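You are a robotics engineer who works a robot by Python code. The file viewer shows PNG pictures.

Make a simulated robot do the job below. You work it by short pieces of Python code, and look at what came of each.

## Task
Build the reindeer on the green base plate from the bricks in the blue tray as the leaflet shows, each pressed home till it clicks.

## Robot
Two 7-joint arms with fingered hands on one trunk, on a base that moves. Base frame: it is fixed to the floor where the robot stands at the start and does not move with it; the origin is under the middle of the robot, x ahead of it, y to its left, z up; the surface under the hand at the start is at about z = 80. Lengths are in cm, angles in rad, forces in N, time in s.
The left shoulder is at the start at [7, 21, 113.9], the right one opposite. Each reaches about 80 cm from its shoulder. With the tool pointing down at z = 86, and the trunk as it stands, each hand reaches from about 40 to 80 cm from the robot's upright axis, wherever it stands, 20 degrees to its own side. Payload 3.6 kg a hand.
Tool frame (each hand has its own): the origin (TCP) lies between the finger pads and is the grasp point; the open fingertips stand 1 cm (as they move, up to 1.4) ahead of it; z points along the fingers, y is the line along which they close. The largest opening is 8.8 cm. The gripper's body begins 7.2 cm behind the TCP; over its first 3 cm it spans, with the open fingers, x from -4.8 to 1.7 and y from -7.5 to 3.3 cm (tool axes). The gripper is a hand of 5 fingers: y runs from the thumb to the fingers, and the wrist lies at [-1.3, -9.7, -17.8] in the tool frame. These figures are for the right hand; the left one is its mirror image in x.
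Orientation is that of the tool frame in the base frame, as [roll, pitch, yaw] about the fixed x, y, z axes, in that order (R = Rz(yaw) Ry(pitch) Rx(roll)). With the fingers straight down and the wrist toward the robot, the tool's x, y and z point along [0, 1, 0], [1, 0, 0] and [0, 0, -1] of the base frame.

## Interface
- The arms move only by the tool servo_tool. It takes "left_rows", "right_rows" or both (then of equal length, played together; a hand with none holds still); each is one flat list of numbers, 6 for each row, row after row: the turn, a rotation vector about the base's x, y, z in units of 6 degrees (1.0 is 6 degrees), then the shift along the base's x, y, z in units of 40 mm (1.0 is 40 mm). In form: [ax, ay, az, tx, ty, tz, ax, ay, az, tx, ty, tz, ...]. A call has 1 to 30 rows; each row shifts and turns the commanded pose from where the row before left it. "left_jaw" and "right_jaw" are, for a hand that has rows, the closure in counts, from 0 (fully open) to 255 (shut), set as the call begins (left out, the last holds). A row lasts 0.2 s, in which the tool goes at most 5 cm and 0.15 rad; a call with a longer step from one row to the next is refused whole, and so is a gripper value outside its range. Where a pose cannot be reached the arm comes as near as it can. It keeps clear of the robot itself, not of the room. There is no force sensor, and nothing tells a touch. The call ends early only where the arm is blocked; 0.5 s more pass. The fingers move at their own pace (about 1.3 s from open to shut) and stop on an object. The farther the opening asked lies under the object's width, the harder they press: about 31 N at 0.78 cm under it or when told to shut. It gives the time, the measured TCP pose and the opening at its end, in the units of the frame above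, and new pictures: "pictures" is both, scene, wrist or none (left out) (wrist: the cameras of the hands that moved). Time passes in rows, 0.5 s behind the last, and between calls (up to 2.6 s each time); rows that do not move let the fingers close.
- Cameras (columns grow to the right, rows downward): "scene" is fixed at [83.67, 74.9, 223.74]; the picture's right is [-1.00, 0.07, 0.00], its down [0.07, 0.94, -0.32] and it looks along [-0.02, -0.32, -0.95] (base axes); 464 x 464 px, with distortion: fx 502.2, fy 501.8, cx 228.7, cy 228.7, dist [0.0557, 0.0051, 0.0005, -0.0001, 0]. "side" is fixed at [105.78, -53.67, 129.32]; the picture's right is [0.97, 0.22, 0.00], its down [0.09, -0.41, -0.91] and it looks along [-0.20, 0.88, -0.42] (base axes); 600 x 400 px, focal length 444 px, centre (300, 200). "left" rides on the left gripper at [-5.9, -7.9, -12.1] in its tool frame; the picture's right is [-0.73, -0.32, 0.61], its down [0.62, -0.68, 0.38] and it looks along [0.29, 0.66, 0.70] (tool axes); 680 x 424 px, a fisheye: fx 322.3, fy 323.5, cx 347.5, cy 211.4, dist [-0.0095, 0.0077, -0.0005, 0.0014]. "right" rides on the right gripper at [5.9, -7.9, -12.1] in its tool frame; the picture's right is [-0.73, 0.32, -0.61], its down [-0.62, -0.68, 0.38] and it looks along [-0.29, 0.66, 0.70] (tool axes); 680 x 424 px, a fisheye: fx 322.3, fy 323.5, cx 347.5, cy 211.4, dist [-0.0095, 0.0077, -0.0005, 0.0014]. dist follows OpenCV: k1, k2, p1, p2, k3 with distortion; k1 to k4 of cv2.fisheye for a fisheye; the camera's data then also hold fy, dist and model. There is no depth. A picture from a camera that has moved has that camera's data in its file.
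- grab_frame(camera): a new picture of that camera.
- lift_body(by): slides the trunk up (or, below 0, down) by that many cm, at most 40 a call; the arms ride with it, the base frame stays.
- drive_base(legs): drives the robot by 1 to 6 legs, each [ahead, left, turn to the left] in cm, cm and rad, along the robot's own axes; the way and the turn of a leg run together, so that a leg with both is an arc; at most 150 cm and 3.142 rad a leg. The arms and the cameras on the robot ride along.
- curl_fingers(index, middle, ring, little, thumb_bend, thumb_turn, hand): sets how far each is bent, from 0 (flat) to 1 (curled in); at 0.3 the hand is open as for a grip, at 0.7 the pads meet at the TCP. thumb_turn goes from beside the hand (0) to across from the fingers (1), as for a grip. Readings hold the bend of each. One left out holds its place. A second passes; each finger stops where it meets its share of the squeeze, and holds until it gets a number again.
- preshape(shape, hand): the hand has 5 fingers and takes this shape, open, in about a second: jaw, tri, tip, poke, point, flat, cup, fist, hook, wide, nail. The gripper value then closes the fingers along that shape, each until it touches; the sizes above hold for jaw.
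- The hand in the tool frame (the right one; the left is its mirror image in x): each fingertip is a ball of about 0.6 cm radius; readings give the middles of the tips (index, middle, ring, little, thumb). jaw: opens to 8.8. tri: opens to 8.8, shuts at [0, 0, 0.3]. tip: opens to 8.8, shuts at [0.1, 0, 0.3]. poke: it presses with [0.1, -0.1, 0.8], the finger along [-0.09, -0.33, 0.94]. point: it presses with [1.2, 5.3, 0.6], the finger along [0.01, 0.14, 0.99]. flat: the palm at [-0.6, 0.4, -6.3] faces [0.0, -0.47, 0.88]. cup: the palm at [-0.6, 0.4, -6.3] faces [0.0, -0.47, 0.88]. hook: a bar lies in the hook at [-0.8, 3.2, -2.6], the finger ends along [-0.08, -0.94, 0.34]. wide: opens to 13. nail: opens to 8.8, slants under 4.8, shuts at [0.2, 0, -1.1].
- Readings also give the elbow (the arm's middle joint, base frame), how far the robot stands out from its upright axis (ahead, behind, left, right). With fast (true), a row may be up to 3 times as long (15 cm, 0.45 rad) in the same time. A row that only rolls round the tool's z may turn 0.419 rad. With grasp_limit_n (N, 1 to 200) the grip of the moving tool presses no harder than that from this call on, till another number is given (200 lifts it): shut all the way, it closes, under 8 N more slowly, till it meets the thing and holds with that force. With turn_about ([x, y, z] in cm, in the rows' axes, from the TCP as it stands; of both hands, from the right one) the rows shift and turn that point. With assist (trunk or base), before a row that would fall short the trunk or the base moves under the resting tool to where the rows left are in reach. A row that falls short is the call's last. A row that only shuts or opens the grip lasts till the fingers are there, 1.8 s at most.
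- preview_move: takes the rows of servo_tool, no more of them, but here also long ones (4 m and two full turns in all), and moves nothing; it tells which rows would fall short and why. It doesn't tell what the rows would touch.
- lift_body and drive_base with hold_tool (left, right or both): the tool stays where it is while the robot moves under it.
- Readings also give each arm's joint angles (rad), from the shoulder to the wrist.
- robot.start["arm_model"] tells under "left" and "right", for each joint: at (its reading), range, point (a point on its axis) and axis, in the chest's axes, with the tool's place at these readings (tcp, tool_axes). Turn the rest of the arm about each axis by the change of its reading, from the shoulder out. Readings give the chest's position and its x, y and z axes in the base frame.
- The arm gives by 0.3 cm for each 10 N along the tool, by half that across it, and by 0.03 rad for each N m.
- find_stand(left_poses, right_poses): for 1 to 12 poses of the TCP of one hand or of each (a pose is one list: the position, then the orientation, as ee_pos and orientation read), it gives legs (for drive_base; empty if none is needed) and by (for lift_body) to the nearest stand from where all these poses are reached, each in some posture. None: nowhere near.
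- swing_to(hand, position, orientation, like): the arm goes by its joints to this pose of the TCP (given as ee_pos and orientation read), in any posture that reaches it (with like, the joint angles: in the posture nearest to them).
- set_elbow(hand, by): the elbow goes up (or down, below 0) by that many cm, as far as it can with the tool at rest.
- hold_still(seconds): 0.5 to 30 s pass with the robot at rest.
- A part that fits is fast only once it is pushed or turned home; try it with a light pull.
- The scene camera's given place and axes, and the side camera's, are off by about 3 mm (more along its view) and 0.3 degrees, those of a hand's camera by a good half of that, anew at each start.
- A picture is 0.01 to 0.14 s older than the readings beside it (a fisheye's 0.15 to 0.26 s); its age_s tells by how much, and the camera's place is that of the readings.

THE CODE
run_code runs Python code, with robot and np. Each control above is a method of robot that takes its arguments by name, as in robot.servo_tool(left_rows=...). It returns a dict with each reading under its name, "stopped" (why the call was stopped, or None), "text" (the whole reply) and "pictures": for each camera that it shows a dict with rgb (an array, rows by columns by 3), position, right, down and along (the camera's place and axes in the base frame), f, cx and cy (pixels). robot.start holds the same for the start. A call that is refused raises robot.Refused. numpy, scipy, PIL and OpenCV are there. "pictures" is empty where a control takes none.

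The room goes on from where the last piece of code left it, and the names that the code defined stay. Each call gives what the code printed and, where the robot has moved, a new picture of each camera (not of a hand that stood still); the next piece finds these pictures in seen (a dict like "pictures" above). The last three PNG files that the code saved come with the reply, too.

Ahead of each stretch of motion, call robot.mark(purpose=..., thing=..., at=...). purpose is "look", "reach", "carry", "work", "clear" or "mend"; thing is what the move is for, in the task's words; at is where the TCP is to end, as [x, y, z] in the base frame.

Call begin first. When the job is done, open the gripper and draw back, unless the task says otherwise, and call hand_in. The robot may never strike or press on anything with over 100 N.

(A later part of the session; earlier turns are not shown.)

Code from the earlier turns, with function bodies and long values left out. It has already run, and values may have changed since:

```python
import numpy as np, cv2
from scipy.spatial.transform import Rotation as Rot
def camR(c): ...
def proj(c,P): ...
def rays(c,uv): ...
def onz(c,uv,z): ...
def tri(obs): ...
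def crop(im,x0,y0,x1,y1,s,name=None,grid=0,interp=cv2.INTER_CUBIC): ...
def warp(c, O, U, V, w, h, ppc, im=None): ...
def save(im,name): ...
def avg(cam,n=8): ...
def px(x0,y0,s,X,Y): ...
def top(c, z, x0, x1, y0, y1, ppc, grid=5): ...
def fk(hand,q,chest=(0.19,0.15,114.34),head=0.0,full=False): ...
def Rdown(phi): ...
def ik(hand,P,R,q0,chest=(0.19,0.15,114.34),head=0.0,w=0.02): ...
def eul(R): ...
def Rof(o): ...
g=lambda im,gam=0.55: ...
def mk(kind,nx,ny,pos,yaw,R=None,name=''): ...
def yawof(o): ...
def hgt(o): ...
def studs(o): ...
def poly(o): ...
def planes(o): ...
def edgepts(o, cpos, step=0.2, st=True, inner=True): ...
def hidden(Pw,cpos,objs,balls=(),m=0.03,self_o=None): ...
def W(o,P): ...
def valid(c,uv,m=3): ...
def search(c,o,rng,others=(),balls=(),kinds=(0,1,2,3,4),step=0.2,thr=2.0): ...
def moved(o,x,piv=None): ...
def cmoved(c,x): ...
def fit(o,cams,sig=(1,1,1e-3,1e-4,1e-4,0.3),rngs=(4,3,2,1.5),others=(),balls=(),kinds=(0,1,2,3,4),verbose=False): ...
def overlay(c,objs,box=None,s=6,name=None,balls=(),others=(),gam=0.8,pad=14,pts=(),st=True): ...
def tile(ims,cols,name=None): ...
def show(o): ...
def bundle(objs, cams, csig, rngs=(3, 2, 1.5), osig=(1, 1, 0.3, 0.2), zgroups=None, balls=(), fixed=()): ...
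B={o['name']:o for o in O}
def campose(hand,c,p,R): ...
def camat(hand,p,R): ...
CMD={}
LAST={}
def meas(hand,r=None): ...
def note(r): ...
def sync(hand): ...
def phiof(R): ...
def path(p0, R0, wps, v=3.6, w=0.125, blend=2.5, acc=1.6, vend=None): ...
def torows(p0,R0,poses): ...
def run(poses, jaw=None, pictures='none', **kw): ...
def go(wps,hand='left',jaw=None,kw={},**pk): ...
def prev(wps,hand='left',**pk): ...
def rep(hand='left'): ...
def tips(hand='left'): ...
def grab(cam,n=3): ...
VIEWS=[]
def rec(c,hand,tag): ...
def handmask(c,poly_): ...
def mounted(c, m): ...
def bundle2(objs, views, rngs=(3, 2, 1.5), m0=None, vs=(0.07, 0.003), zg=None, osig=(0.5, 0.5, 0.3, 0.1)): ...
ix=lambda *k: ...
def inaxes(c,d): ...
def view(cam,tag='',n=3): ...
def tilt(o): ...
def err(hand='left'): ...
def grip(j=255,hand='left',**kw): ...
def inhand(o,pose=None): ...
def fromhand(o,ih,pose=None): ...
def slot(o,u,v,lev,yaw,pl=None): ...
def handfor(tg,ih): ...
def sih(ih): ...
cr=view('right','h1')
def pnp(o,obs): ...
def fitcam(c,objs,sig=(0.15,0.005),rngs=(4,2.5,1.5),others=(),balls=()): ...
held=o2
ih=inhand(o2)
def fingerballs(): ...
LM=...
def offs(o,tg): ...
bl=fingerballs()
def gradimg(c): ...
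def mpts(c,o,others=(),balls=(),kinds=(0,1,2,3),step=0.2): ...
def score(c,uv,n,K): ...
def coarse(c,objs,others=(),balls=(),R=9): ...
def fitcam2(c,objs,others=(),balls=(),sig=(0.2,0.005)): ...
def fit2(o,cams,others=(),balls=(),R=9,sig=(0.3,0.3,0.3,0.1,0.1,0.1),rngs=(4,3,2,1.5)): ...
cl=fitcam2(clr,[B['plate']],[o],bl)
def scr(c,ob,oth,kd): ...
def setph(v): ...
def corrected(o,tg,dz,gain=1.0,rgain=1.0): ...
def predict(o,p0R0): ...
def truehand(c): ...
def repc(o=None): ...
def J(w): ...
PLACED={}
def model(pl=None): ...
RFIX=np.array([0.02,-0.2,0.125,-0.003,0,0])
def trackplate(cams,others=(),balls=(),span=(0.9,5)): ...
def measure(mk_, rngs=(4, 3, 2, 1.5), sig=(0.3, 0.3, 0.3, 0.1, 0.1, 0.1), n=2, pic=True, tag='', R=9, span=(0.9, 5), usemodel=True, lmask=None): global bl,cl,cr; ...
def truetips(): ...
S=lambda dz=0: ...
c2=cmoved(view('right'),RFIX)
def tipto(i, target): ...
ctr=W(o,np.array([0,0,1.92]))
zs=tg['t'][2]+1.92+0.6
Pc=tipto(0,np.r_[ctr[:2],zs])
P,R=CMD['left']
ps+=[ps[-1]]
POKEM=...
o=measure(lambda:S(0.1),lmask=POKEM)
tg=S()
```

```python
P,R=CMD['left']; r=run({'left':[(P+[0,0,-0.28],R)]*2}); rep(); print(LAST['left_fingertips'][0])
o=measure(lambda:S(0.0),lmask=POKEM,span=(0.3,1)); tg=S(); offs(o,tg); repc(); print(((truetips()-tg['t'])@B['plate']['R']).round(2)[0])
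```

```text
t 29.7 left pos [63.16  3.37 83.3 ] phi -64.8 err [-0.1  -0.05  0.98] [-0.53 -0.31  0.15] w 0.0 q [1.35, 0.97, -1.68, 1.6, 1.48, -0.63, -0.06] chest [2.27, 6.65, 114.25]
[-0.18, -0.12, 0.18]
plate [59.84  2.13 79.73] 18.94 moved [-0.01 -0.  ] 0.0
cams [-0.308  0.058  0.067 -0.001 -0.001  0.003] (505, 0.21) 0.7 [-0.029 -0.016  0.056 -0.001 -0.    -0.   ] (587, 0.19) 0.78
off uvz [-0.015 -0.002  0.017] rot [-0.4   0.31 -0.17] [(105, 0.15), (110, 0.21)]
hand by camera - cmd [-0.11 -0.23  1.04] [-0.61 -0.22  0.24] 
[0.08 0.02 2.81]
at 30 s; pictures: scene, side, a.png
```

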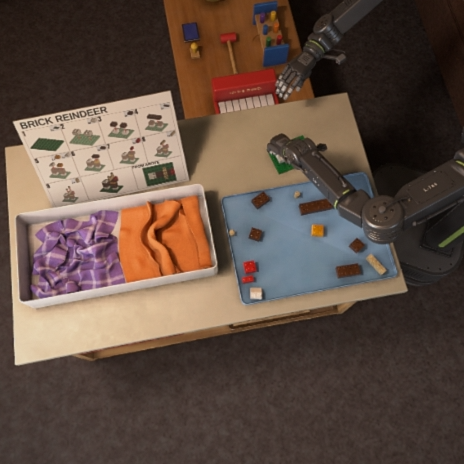

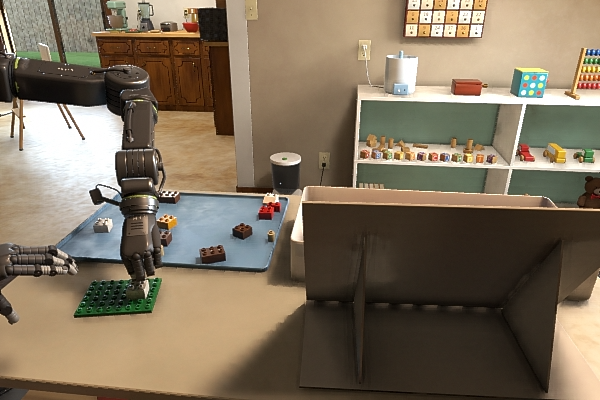

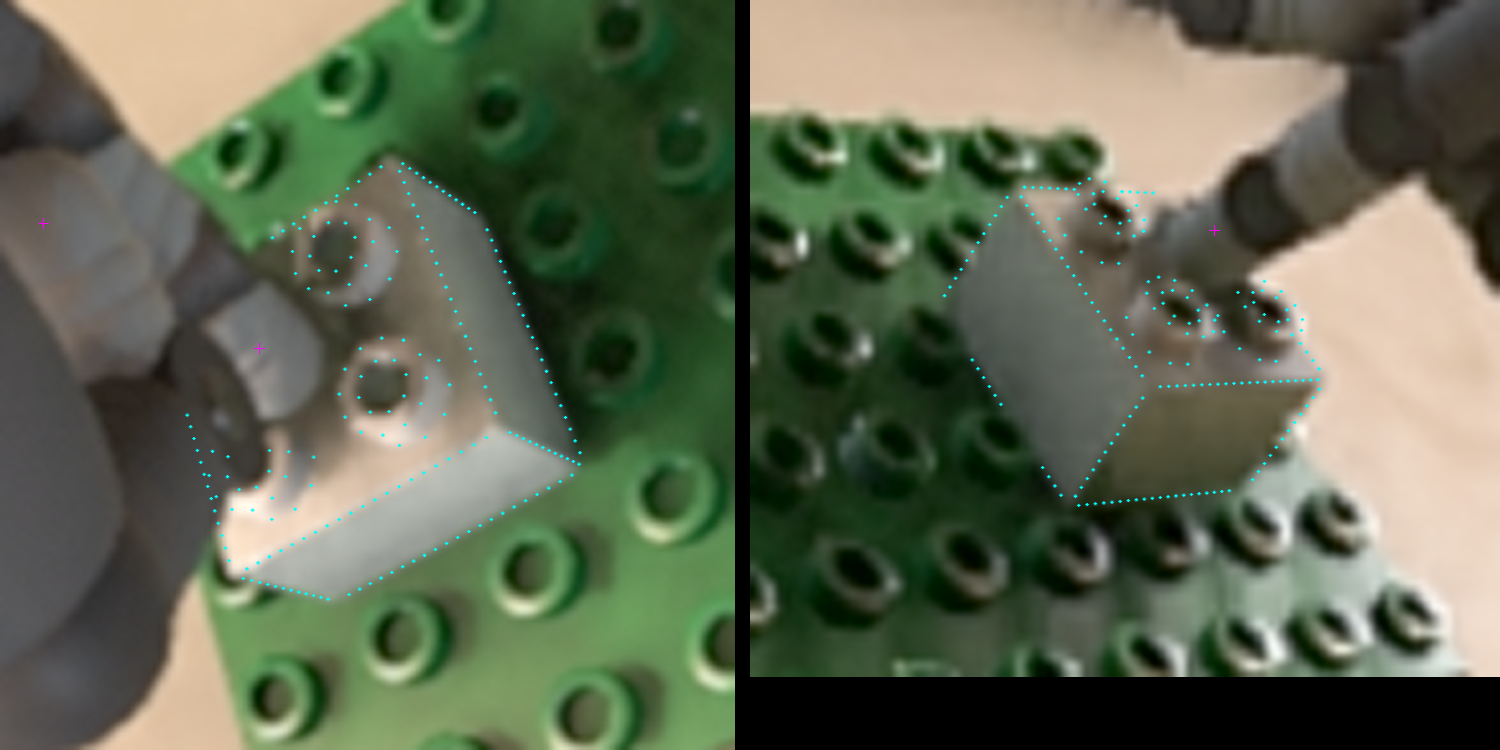

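```python
PLACED['wB']=(held,3.2,0,0,-90)
o=B['wA']; R1=Rdown(yawof(o)-90); Pg=np.r_[o['t'][:2],81.55]; P,R=CMD['left']
wps=[(P+[0,0,4.5],R),(Pg+[0,0,5.5],R1),(Pg+[0,0,3.6],R1)]
print(prev(wps+[(Pg,R1)]))
```

```text
every row is in reach
left fingertips at the last pose, as now bent (base frame): [[41.1, 23.9, 81.4], [42.0, 24.3, 85.6], [43.2, 25.0, 86.3], [44.1, 25.4, 86.8], [40.8, 23.9, 85.0]]
at 30 s; pictures: scene, side
```

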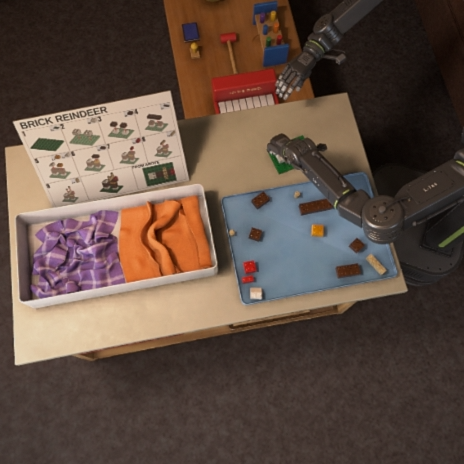

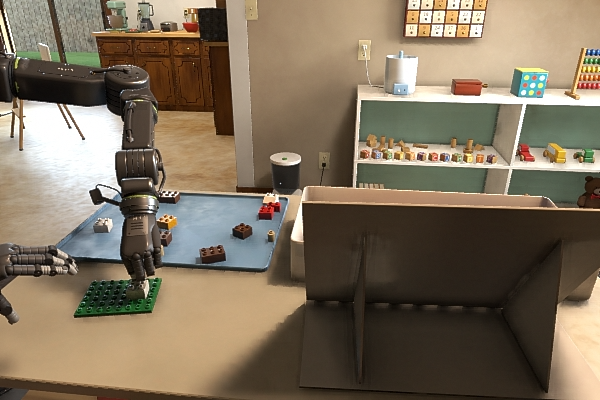

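```python
robot.mark(purpose='reach',thing='second white 2x2 brick',at=Pg.tolist())
r=go(wps,acc=1.2,blend=1.8); rep()
r=note(robot.preshape(shape='tri',hand='left')); rep(); print(LAST['left_fingertips'])
def look(name,near=(),mask=None,R=9,sig=(0.4,0.4,1e-3,1e-4,1e-4,0.1)):
    global cl,bl
    cl=view('left',name,2); bl=fingerballs(); cl['mask']=LM if mask is None else mask
    oth=[B[k] for k in near]; o=fit2(B[name],[cl],oth,bl,R,sig); print(show(o),'was',B[name]['t'].round(2),round(yawof(B[name]),1))
    overlay(cl,[o]+oth,s=-900,name='a.png',balls=bl,pad=40,gam=0.7,pts=tips()[[0,1,4]]); return o
o=look('wA')
```

```text
t 32.8 left pos [41.34 23.67 85.19] phi -71.8 err [-0.09 -0.07  0.04] [0.09 0.03 0.12] w 0.0 q [1.3, 1.95, -1.84, 2.42, 1.56, -0.55, -0.52] chest [2.39, 6.72, 114.28]
t 33.7 left pos [41.33 23.68 85.19] phi -71.8 err [-0.1  -0.06  0.04] [0.09 0.03 0.12] w 7.94 q [1.3, 1.95, -1.84, 2.42, 1.55, -0.55, -0.52] chest [2.36, 6.72, 114.28]
[[-0.56, 4.48, 0.43], [0.69, 4.63, 0.39], [2.11, -0.59, -4.61], [2.91, -0.63, -5.13], [-0.04, -4.84, 0.19]]
wA t=[41.779, 23.497, 79.937] rpy=[-0.0, 0.0, 18.26] [(146, 0.25)] was [41.43 23.74 79.94] 18.1
at 34 s; pictures: scene, left, side, a.png
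```

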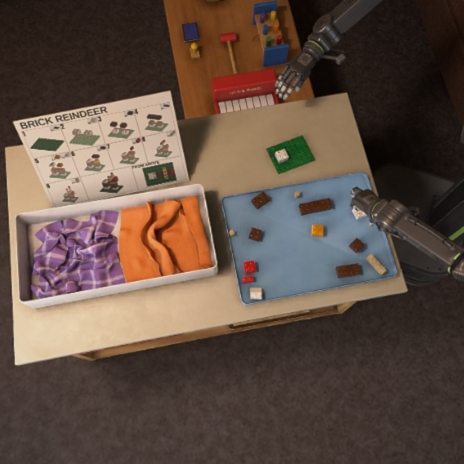

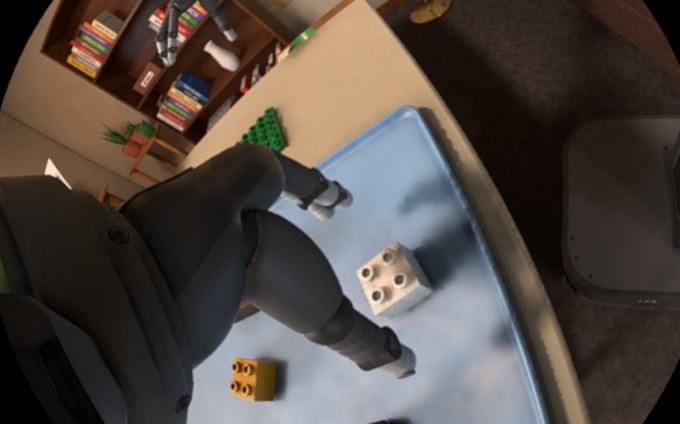

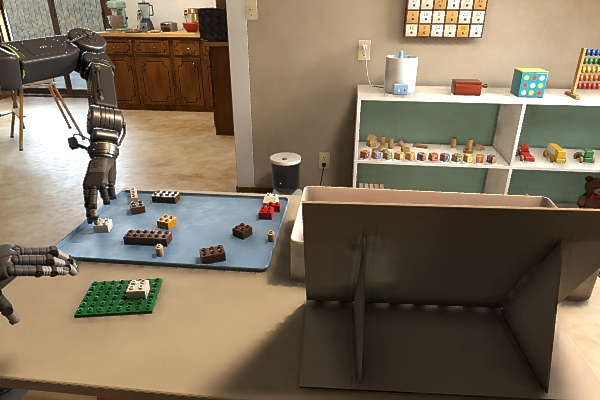

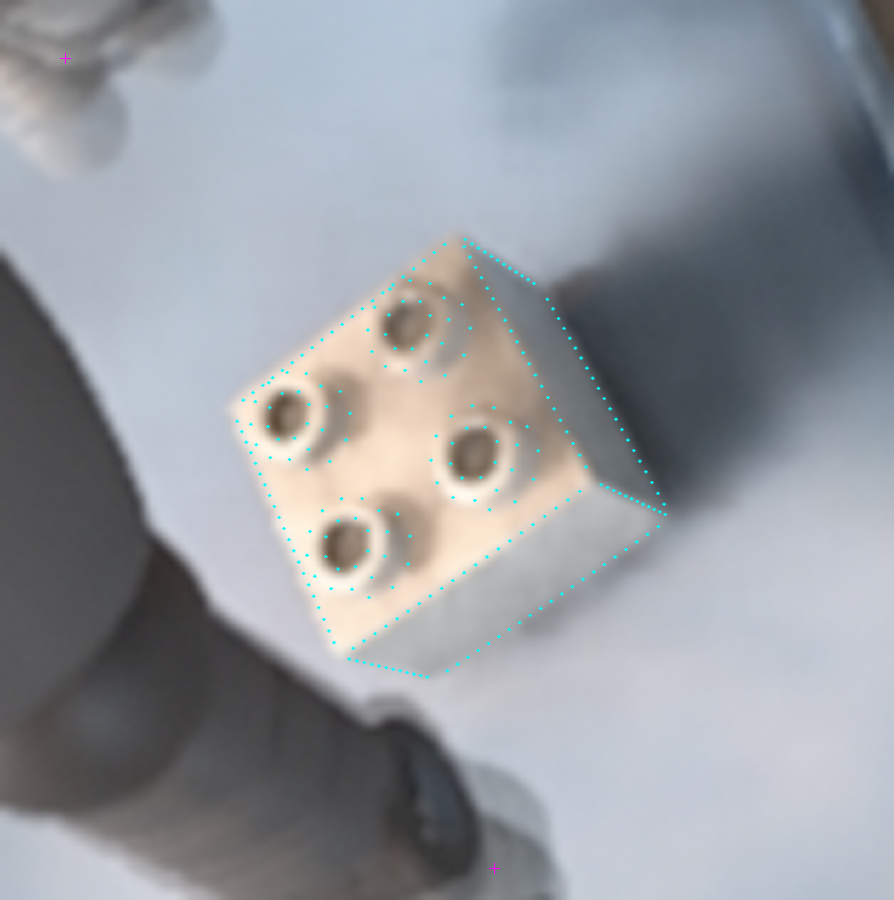

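```python
o=fit(o,[cl],sig=(0.4,0.4,0.4,1e-4,1e-4,0.1),rngs=(2.5,2,1.5),balls=bl); print(show(o),o['sd'].round(3))
print(cl['raw']['position'],camat('left',*CMD['left'])['position'],camat('left',*meas('left'))['position'])
for v in VIEWS:
    if v['tag'] in('wBpre',):
        x=fit2(B['b3'],[v],sig=(0.4,0.4,0.4,1e-4,1e-4,0.1)); print(show(x),x['sd'].round(3))
```

```text
wA t=[41.702, 23.558, 80.113] rpy=[-0.0, 0.0, 18.19] [(147, 0.2)] [0.032 0.026 0.065 0.    0.    0.006]
[33.28 29.44 97.21] [33.36559266 29.41304076 97.2       ] [33.26174108 29.32093815 97.25256668]
b3 t=[71.0, 17.655, 79.915] rpy=[-0.0, 0.0, 33.03] [(161, 0.19)] [0.008 0.012 0.03  0.    0.    0.004]
at 34 s; pictures: none, as the robot has not moved
```

```python
def graspat(o,phi_off,h=1.6,local=(0,0),Rt=None):
    p,R=truehand(cl); cp,cR=CMD['left']
    Rg=Rdown(yawof(o)+phi_off) if Rt is None else Rt
    return W(o,np.array([local[0],local[1],h]))-(p-cp),Rg
B['wA']=o; Pg,Rg=graspat(o,-90); print(Pg)
P,R=CMD['left']
r=run({'left':path(P,R,[(Pg+[0,0,1.5],Rg),(Pg,Rg)],v=1.2,acc=0.6,blend=1)},{'left':J(4.7)}); rep(); print(LAST['left_fingertips'])
r=grip(255,grasp_limit_n=7.5); rep(); print(LAST['left_fingertips'],LAST['left_bend'])
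o=look('wA',sig=(0.4,0.4,0.2,0.05,0.05,0.1)); print(sih(inhand(o,truehand(cl))))
```

```text
[41.77875119 23.47956003 81.72123075]
t 37.7 left pos [41.72 23.57 81.75] phi -71.8 err [-0.06  0.09  0.03] [0.09 0.03 0.03] w 4.69 q [1.29, 1.86, -1.96, 2.35, 1.46, -0.45, -0.48] chest [2.38, 6.72, 114.31]
[[-0.66, 2.85, 0.35], [0.82, 2.85, 0.42], [2.11, -0.59, -4.61], [2.91, -0.63, -5.13], [0.03, -2.98, 0.3]]
t 39.1 left pos [41.72 23.59 81.75] phi -71.8 err [-0.06  0.11  0.03] [0.09 0.03 0.03] w 2.63 q [1.29, 1.86, -1.96, 2.35, 1.46, -0.45, -0.48] chest [2.37, 6.72, 114.31]
[[-0.67, 1.92, 0.34], [0.71, 1.92, 0.42], [2.08, -0.6, -4.9], [2.92, -0.76, -5.43], [-0.01, -2.14, 0.19]] [0.58, 0.59, 0.97, 0.98, 0.57, 1.0]
wA t=[41.622, 23.617, 80.102] rpy=[-0.47, 0.21, 19.69] [(96, 0.16)] was [41.7  23.56 80.11] 18.2
in hand t=[-0.105, -0.018, 1.614] rpy=[-0.59, 0.24, 91.52]
at 39 s; pictures: scene, left, side, a.png
```

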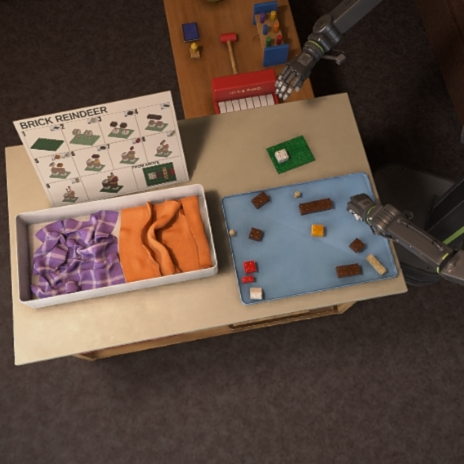

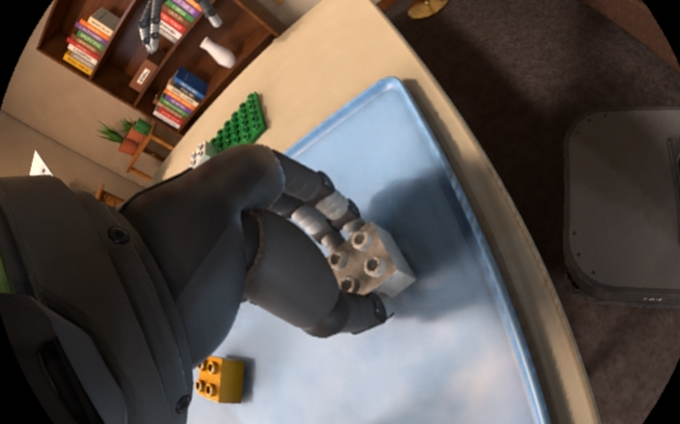

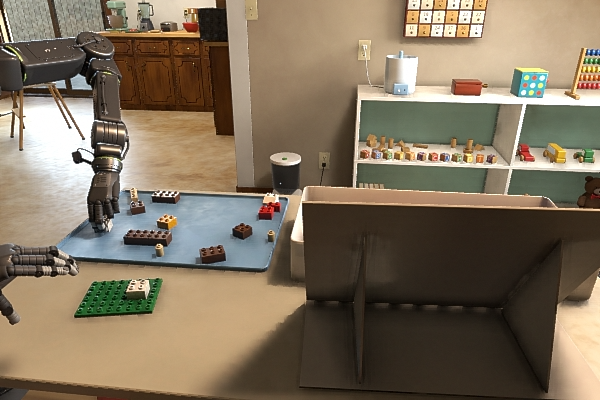

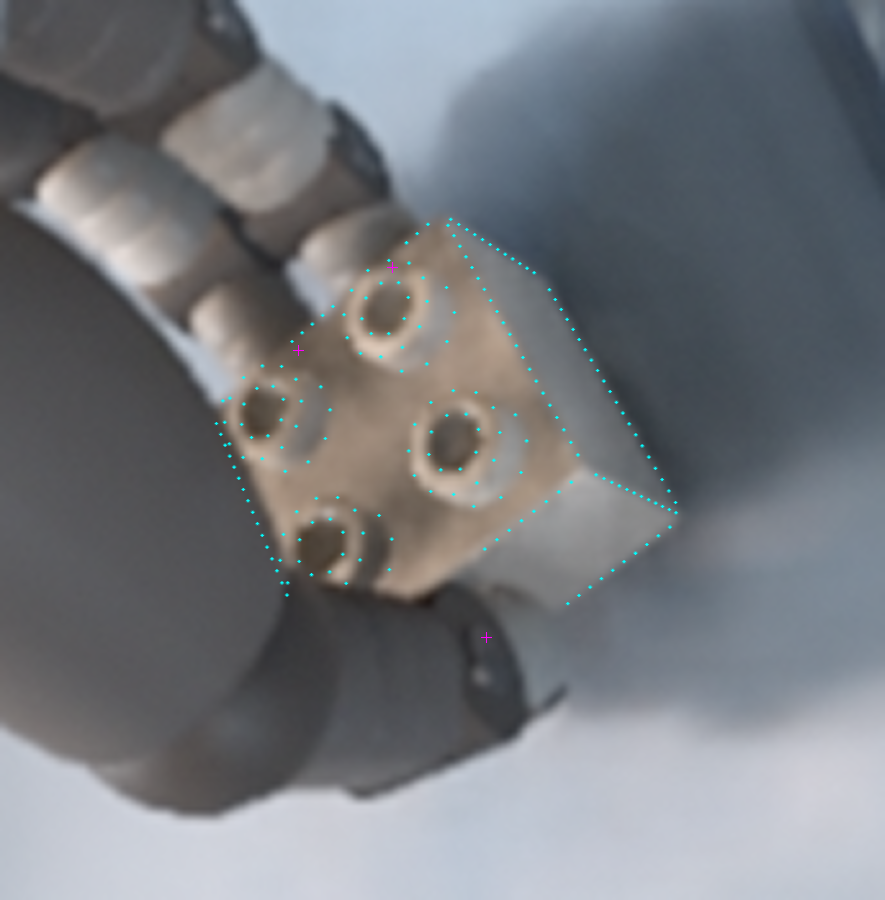

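```python
BIAS=np.array([-0.15,0.0,0.0])
def carry(o,sl_,name,lift=5.0,hover=0.9,over=3.2,via=None,kw={}):
    global held,ih,S,tg
    held=o; ih=inhand(o,truehand(cl)); S=lambda dz=0:moved(slot(held,*sl_),np.array([0,0,dz,0,0,0])); tg=S()
    P,R=handfor(tg,ih); P=P-BIAS; p0,R0=CMD['left']
    robot.mark(purpose='carry',thing=name,at=P.tolist())
    wps=[(p0+[0,0,lift],R0)]+(via or [])+[(P+[0,0,over],R),(P+[0,0,hover],R)]
    ps=path(p0,R0,wps,acc=1.2,blend=2.0,vend=0.9); ps+=[ps[-1]]
    t=robot.preview_move(left_rows=torows(p0,R0,ps))['text']
    if not t.startswith('every row'): print(t); raise SystemExit
    r=run({'left':ps},**kw); rep(); print(LAST['left_fingertips'])
def guess():  # the held brick, from the commanded pose
    p,R=CMD['left']; return fromhand(held,ih,(p+BIAS,R))
carry(o,(-3.2,0,0,0),'second white 2x2 brick',lift=4.0)
o=measure(guess); tg=S(); offs(o,tg); repc(o)
```

```text
t 42.2 left pos [57.16  1.13 82.93] phi -72.5 err [0.1  0.04 0.05] [-0.15 -0.04  0.12] w 2.5 q [1.37, 0.98, -1.74, 1.8, 1.35, -0.64, 0.04] chest [2.5, 6.48, 114.36]
[[-0.7, 1.89, 0.42], [0.71, 1.92, 0.42], [2.05, -0.4, -5.48], [3.08, -0.52, -5.85], [0.03, -2.11, 0.3]]
plate [60.17  2.01 79.73] 18.41 moved [ 0.34 -0.13] -0.52
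cams [ 0.07  -0.153  0.363  0.     0.002 -0.001] (424, 0.17) 0.68 [-0.043 -0.028  0.074 -0.001 -0.    -0.   ] (469, 0.24) 0.7
off uvz [-0.02   0.011  1.188] rot [ 0.7  -0.05 -0.24] [(99, 0.23), (95, 0.17)]
hand by camera - cmd [ 0.14 -0.12  0.31] [-0.14  0.25  0.02] in hand t=[-0.073, -0.041, 1.64] rpy=[0.16, -0.1, 90.74]
at 42 s; pictures: scene, left, side, a.png
```

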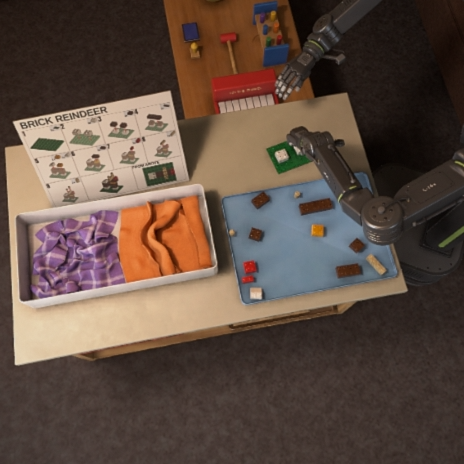

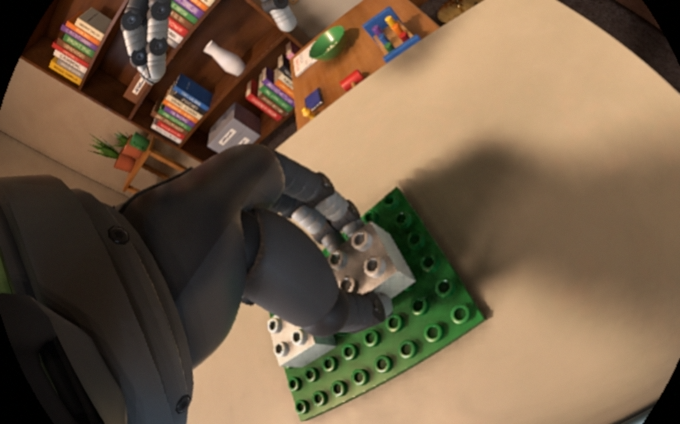

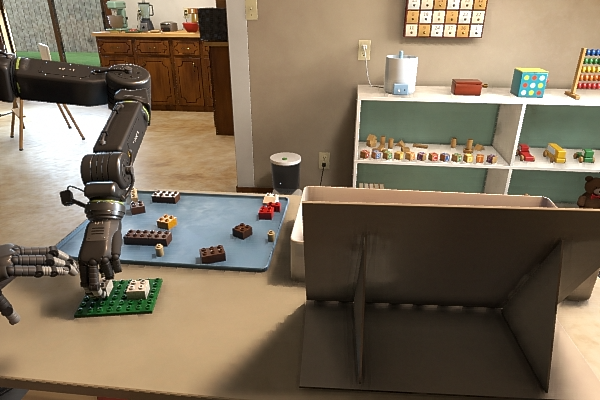

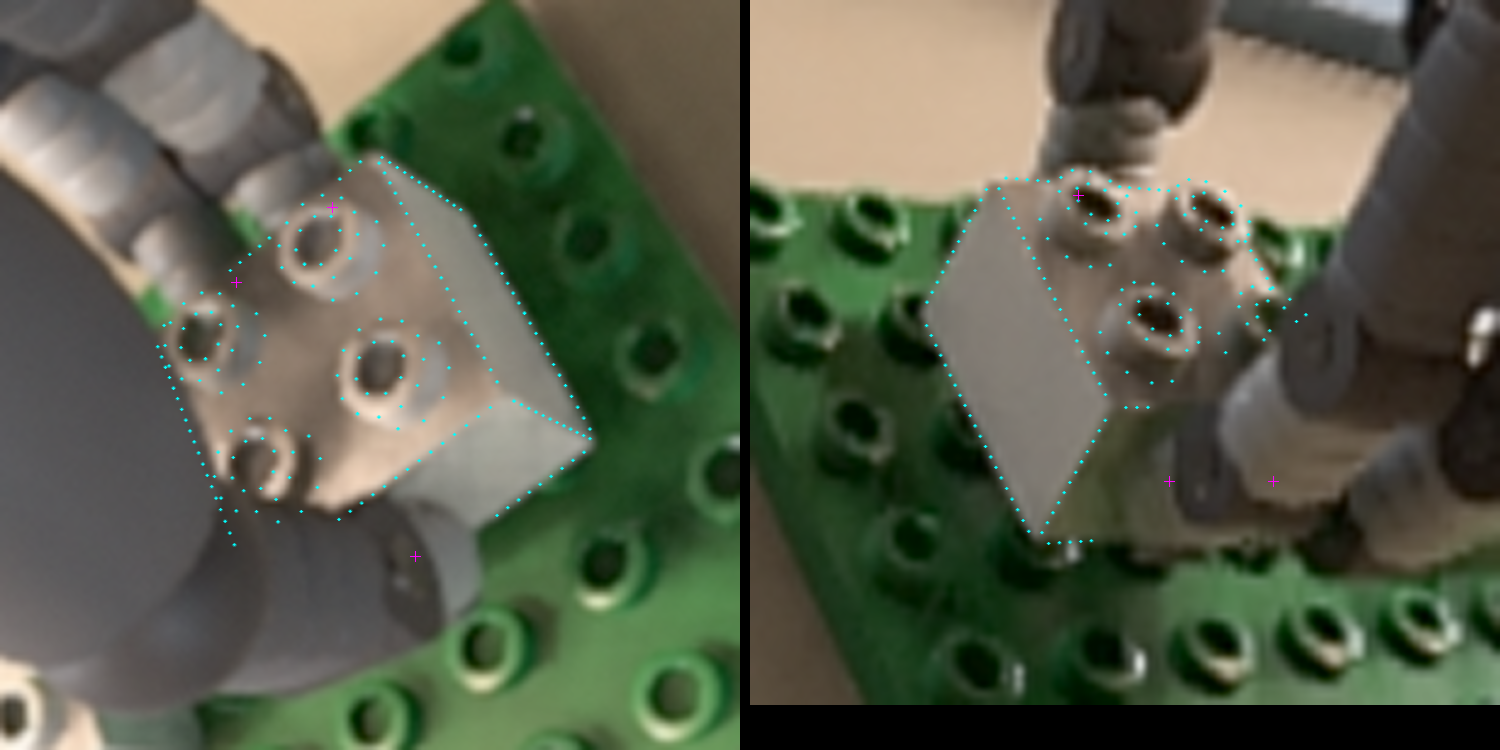

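```python
o=measure(lambda:o,span=(0.3,1)); tg=S(); offs(o,tg); repc(o); print(cl['raw']['position'],cl['raw']['age_s'],cr['raw']['position'],cr['raw']['age_s'])
overlay(cl,[B['plate']]+model(),s=-900,name='b.png',others=[o],balls=bl);overlay(cr,[B['plate']]+model(),s=-900,name='c.png',others=[o],balls=bl)
```

```text
plate [60.17  2.01 79.73] 18.42 moved [0. 0.] 0.01
cams [ 0.071 -0.154  0.365  0.     0.003 -0.001] (422, 0.17) 0.67 [-0.045 -0.015  0.08  -0.002 -0.    -0.   ] (476, 0.23) 0.7
off uvz [-0.019  0.01   1.189] rot [ 0.7  -0.08 -0.27] [(101, 0.23), (95, 0.18)]
hand by camera - cmd [ 0.14 -0.12  0.31] [-0.14  0.26  0.03] in hand t=[-0.072, -0.04, 1.641] rpy=[0.16, -0.13, 90.71]
[49.18  6.79 94.96] 0.209 [ 46.22 -18.35  97.36] 0.2
at 42 s; pictures: a.png, b.png, c.png
```

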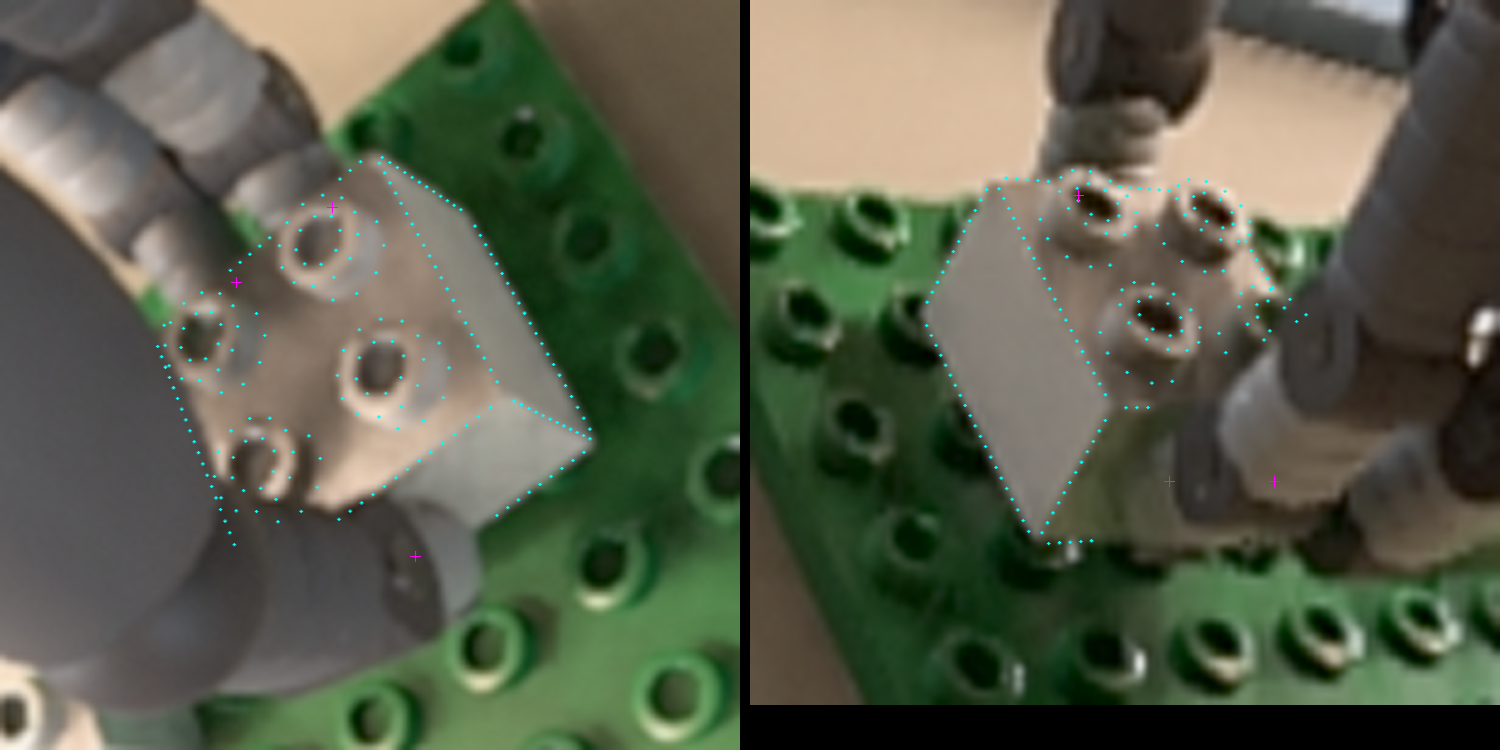

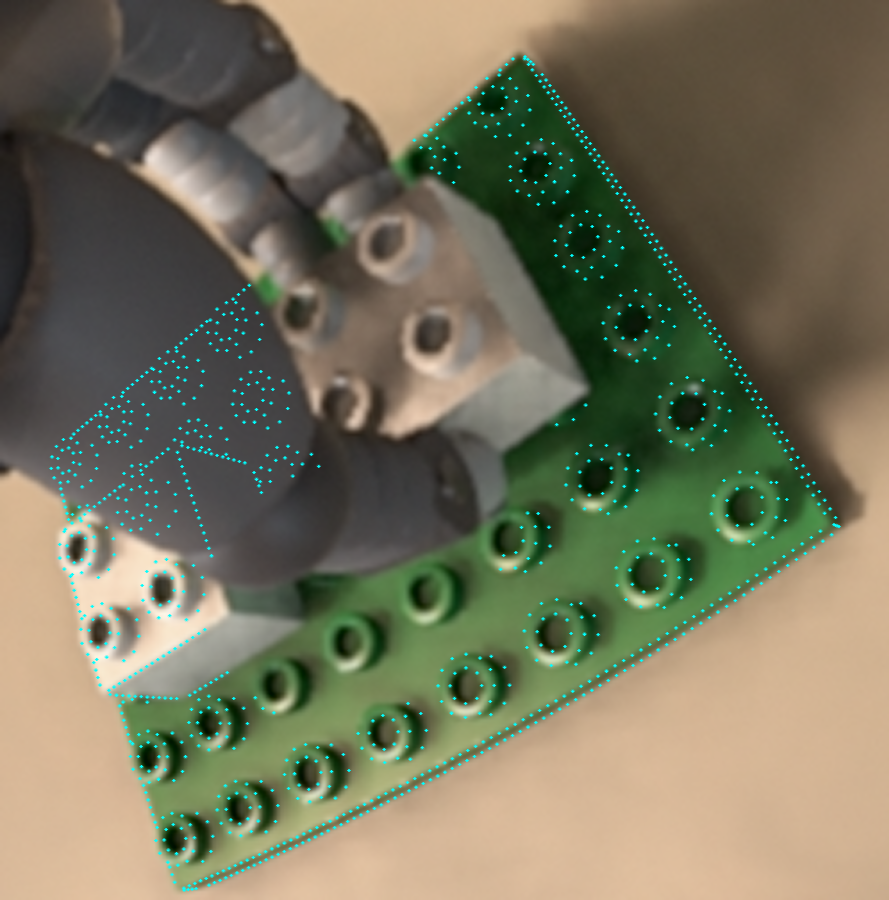

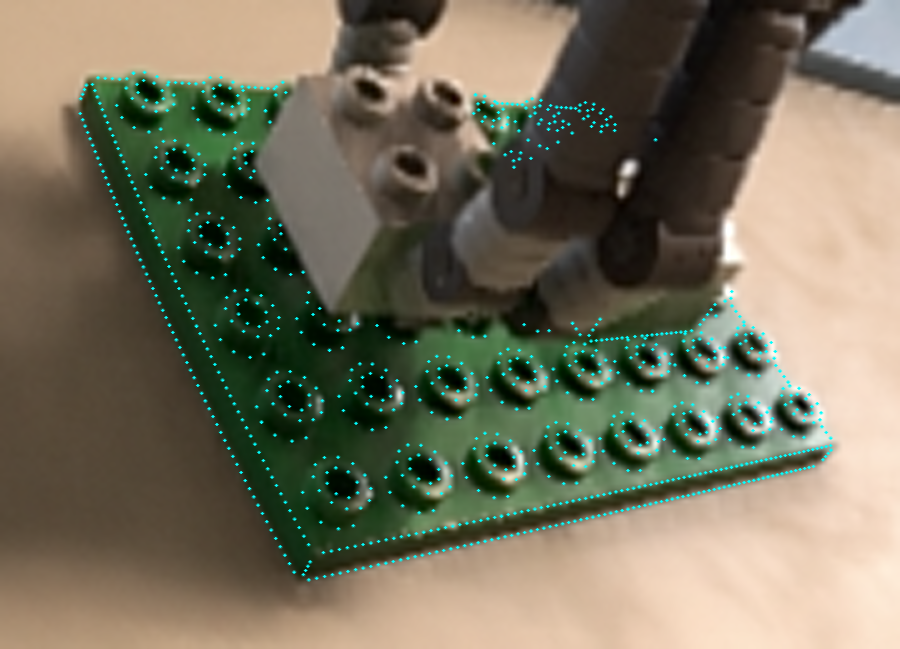

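```python
def seatcmd(o,tg,rgain=1.0):
    # commanded pose for the brick at its seat: sideways from the pictures, height from the in-hand offset
    p,R=truehand(cl); P,Rn=handfor(tg,inhand(o,(p,R))); cp,cR=CMD['left']
    dR=Rot.from_rotvec(Rot.from_matrix(Rn@R.T).as_rotvec()*rgain).as_matrix()
    P=tg['t']+dR@(p-o['t'])
    return np.r_[cp[:2]+(P-p)[:2],P[2]],dR@cR
Ps,Rs=seatcmd(o,tg); print(Ps,CMD['left'][0])
robot.mark(purpose='work',thing='second white 2x2 brick',at=Ps.tolist())
r=run({'left':[(Ps+[0,0,z],Rs) for z in (0.7,0.45,0.2)]}); rep()
r=run({'left':[(Ps+[0,0,z],Rs) for z in (0.1,-0.1,-0.35,-0.6,-0.6,-0.6)]},{'left':255},grasp_limit_n=14); rep(); print(LAST['left_fingertips'])
o=measure(lambda:S(0.15)); tg=S(); offs(o,tg); repc(o)
```

```text
[57.0809112   1.10805275 82.00993919] [57.06355731  1.09194453 82.88376513]
t 43.1 left pos [57.09  0.99 82.39] phi -72.5 err [ 0.01 -0.12  0.18] [-0.07  0.09 -0.15] w 2.48 q [1.36, 0.98, -1.74, 1.79, 1.34, -0.62, 0.04] chest [2.45, 6.49, 114.37]
t 44.4 left pos [57.01  0.92 82.15] phi -72.5 err [-0.07 -0.19  0.74] [-0.29  0.02 -0.21] w 2.45 q [1.36, 0.97, -1.76, 1.78, 1.34, -0.6, 0.04] chest [2.22, 6.51, 114.39]
[[-0.67, 1.75, 0.29], [0.8, 1.8, 0.3], [2.05, -0.4, -5.48], [3.08, -0.52, -5.85], [0.03, -2.06, 0.24]]
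plate [59.9   1.93 79.73] 18.64 moved [-0.27 -0.08] 0.22
cams [-0.31  -0.179  0.14  -0.     0.004  0.002] (417, 0.2) 0.66 [-0.082 -0.112  0.138 -0.001 -0.001  0.   ] (497, 0.23) 0.63
off uvz [-0.178  0.026  0.424] rot [-0.18  0.51  1.04] [(97, 0.19), (95, 0.11)]
hand by camera - cmd [-0.25 -0.28  0.82] [-0.18  0.24 -0.01] in hand t=[-0.112, -0.097, 1.434] rpy=[0.02, 0.38, 92.0]
at 44 s; pictures: scene, left, side, a.png
```

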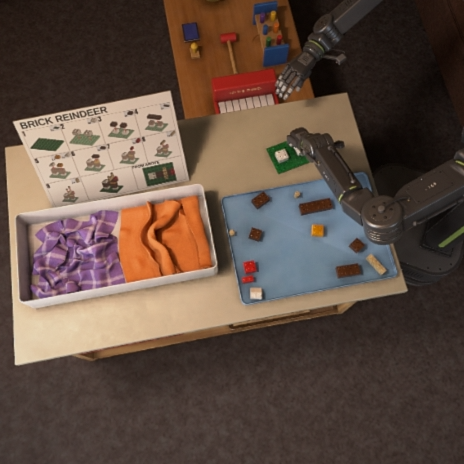

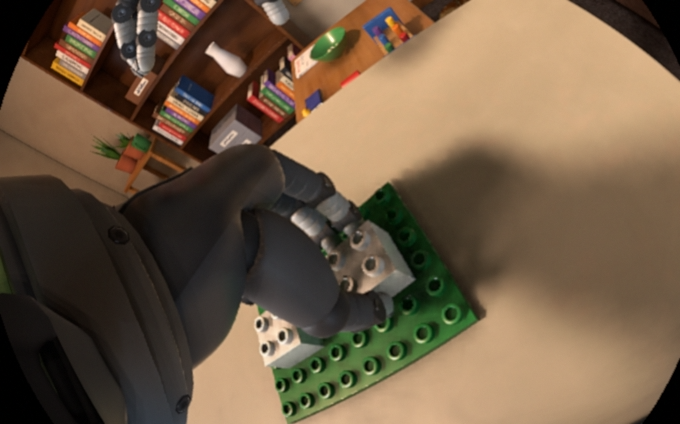

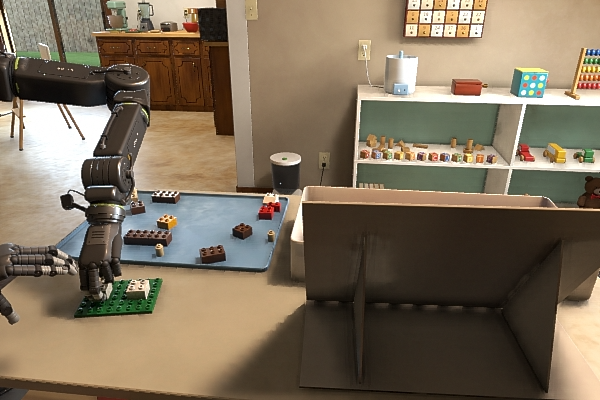

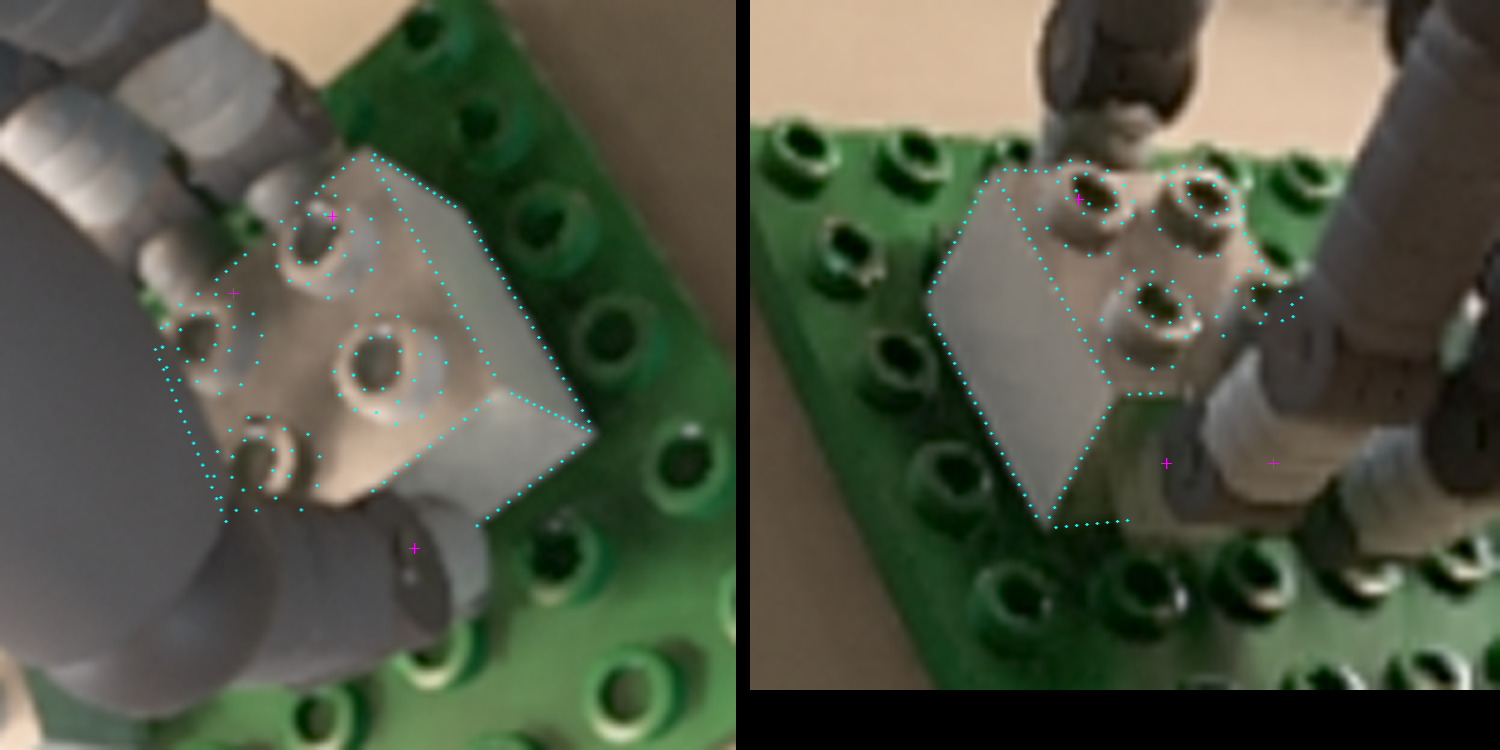

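```python
ihn=inhand(o,truehand(cl)); P,R=CMD['left']
zseat=tg['t'][2]+ihn[0][2]
Pn=np.r_[P[:2]+B['plate']['R'][:2,:2]@np.array([0.12,-0.0]),zseat+0.68]; Rn=Rot.from_euler('z',-0.8,degrees=True).as_matrix()@R
robot.mark(purpose='mend',thing='second white 2x2 brick',at=Pn.tolist())
r=run({'left':[(np.r_[P[:2],zseat+0.3],R),(np.r_[P[:2],zseat+0.68],R),(Pn,Rn),(Pn,Rn),(Pn,Rn)]}); rep(); print(LAST['left_fingertips'])
o=measure(lambda:S(0.65)); tg=S(); offs(o,tg); repc(o)
```

```text
t 45.5 left pos [57.21  1.09 82.56] phi -72.9 err [ 0.02 -0.06  0.08] [-0.04 -0.2   0.19] w 2.34 q [1.37, 0.98, -1.75, 1.79, 1.35, -0.61, 0.02] chest [2.46, 6.59, 114.27]
[[-0.8, 1.85, 0.42], [0.87, 1.81, 0.37], [2.05, -0.4, -5.48], [3.08, -0.52, -5.85], [-0.02, -2.13, 0.16]]
plate [59.78  2.02 79.73] 18.6 moved [-0.12  0.09] -0.04
cams [-0.368 -0.008  0.024 -0.001  0.006  0.005] (421, 0.21) 0.66 [-0.089 -0.096  0.132 -0.001 -0.001 -0.   ] (490, 0.25) 0.65
off uvz [0.02  0.12  0.548] rot [ 0.2   1.18 -1.06] [(97, 0.21), (96, 0.14)]
hand by camera - cmd [-0.35 -0.05  0.01] [-0.03  0.03  0.35] in hand t=[-0.105, -0.058, 1.58] rpy=[0.31, 1.3, 90.31]
at 46 s; pictures: scene, left, side, a.png
```

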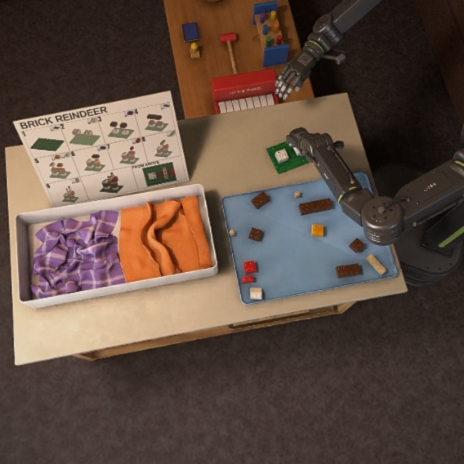

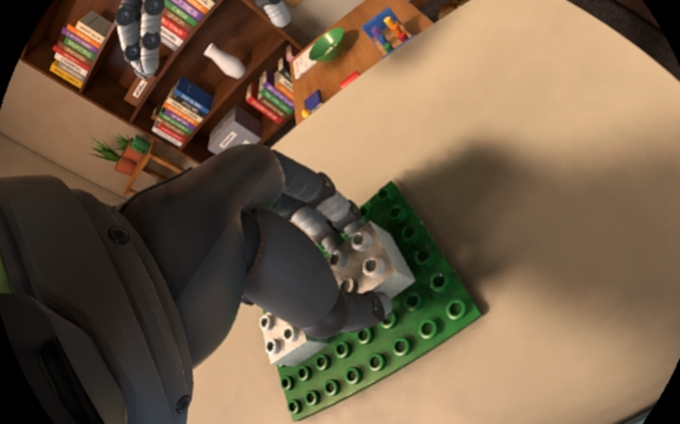

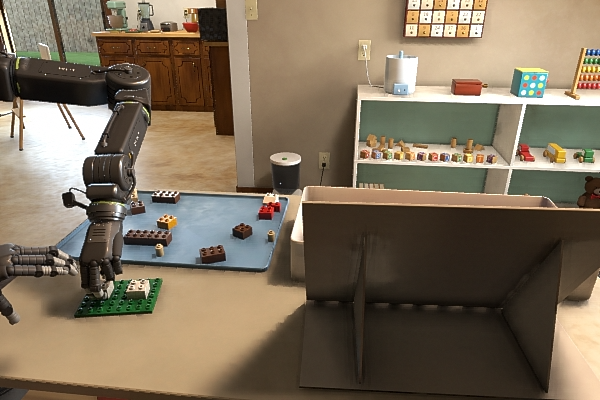

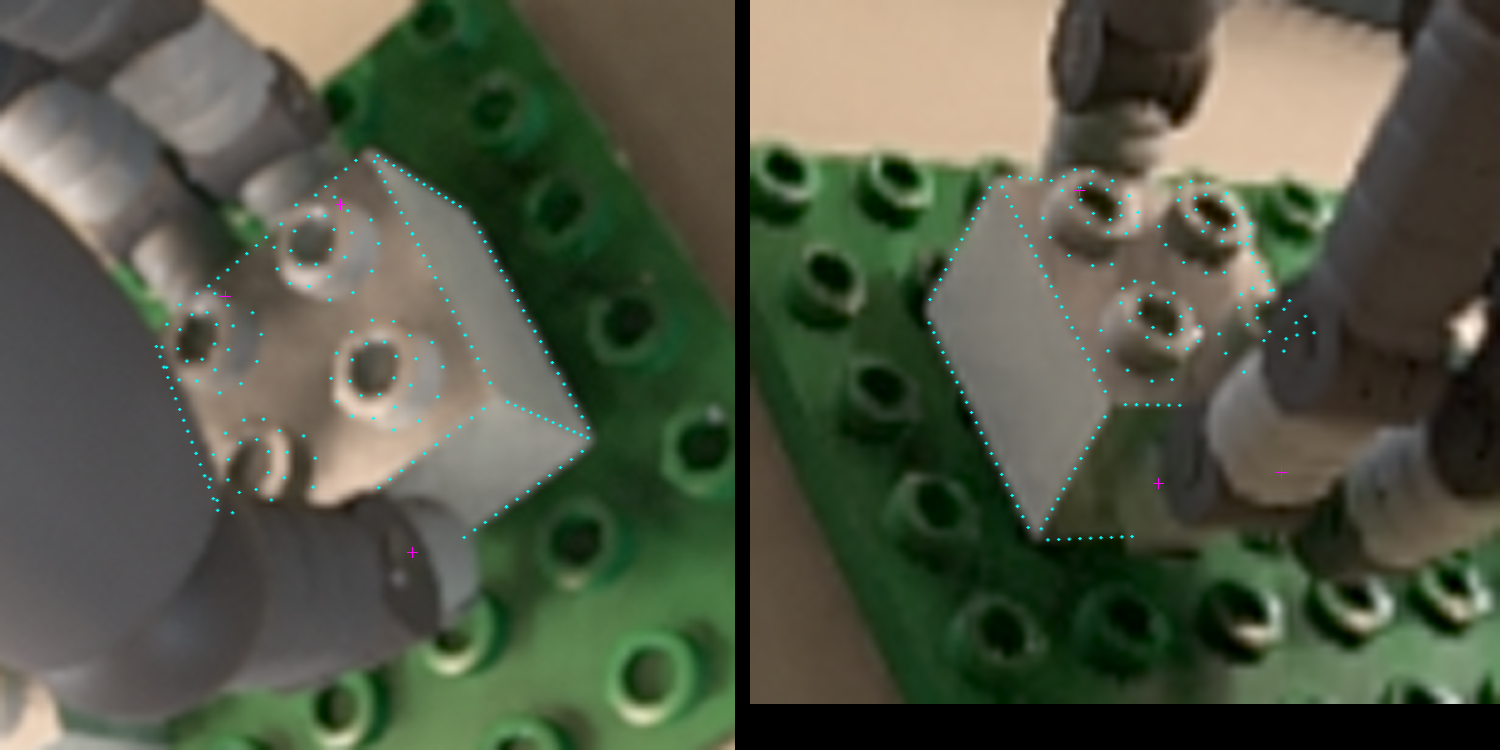

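```python
Ps,Rs=seatcmd(o,tg); print(Ps,CMD['left'][0])
robot.mark(purpose='carry',thing='second white 2x2 brick',at=Ps.tolist())
r=run({'left':[(Ps+[0,0,z],Rs) for z in (0.55,0.5,0.35,0.2,0.2,0.2)]}); rep()
o=measure(lambda:S(0.3)); tg=S(); offs(o,tg); repc(o)
```

```text
[57.18161184  1.02310355 81.95097765] [57.19461681  1.14640682 82.48324194]
t 46.8 left pos [57.25  0.96 82.36] phi -71.9 err [ 0.07 -0.06  0.21] [-0.36  0.1   0.15] w 2.34 q [1.36, 0.98, -1.75, 1.8, 1.29, -0.6, 0.09] chest [2.43, 6.61, 114.28]
plate [59.85  2.02 79.73] 18.77 moved [0.07 0.  ] 0.18
cams [-0.395 -0.102  0.077  0.     0.003  0.004] (407, 0.21) 0.66 [-0.068 -0.102  0.113 -0.    -0.     0.   ] (498, 0.23) 0.64
off uvz [-0.029 -0.01   0.366] rot [ 0.13  0.81 -0.36] [(96, 0.2), (96, 0.2)]
hand by camera - cmd [-0.28 -0.08  0.14] [-0.28  0.25  0.25] in hand t=[-0.12, -0.074, 1.554] rpy=[0.6, 1.82, 90.23]
at 47 s; pictures: scene, side, a.png
```

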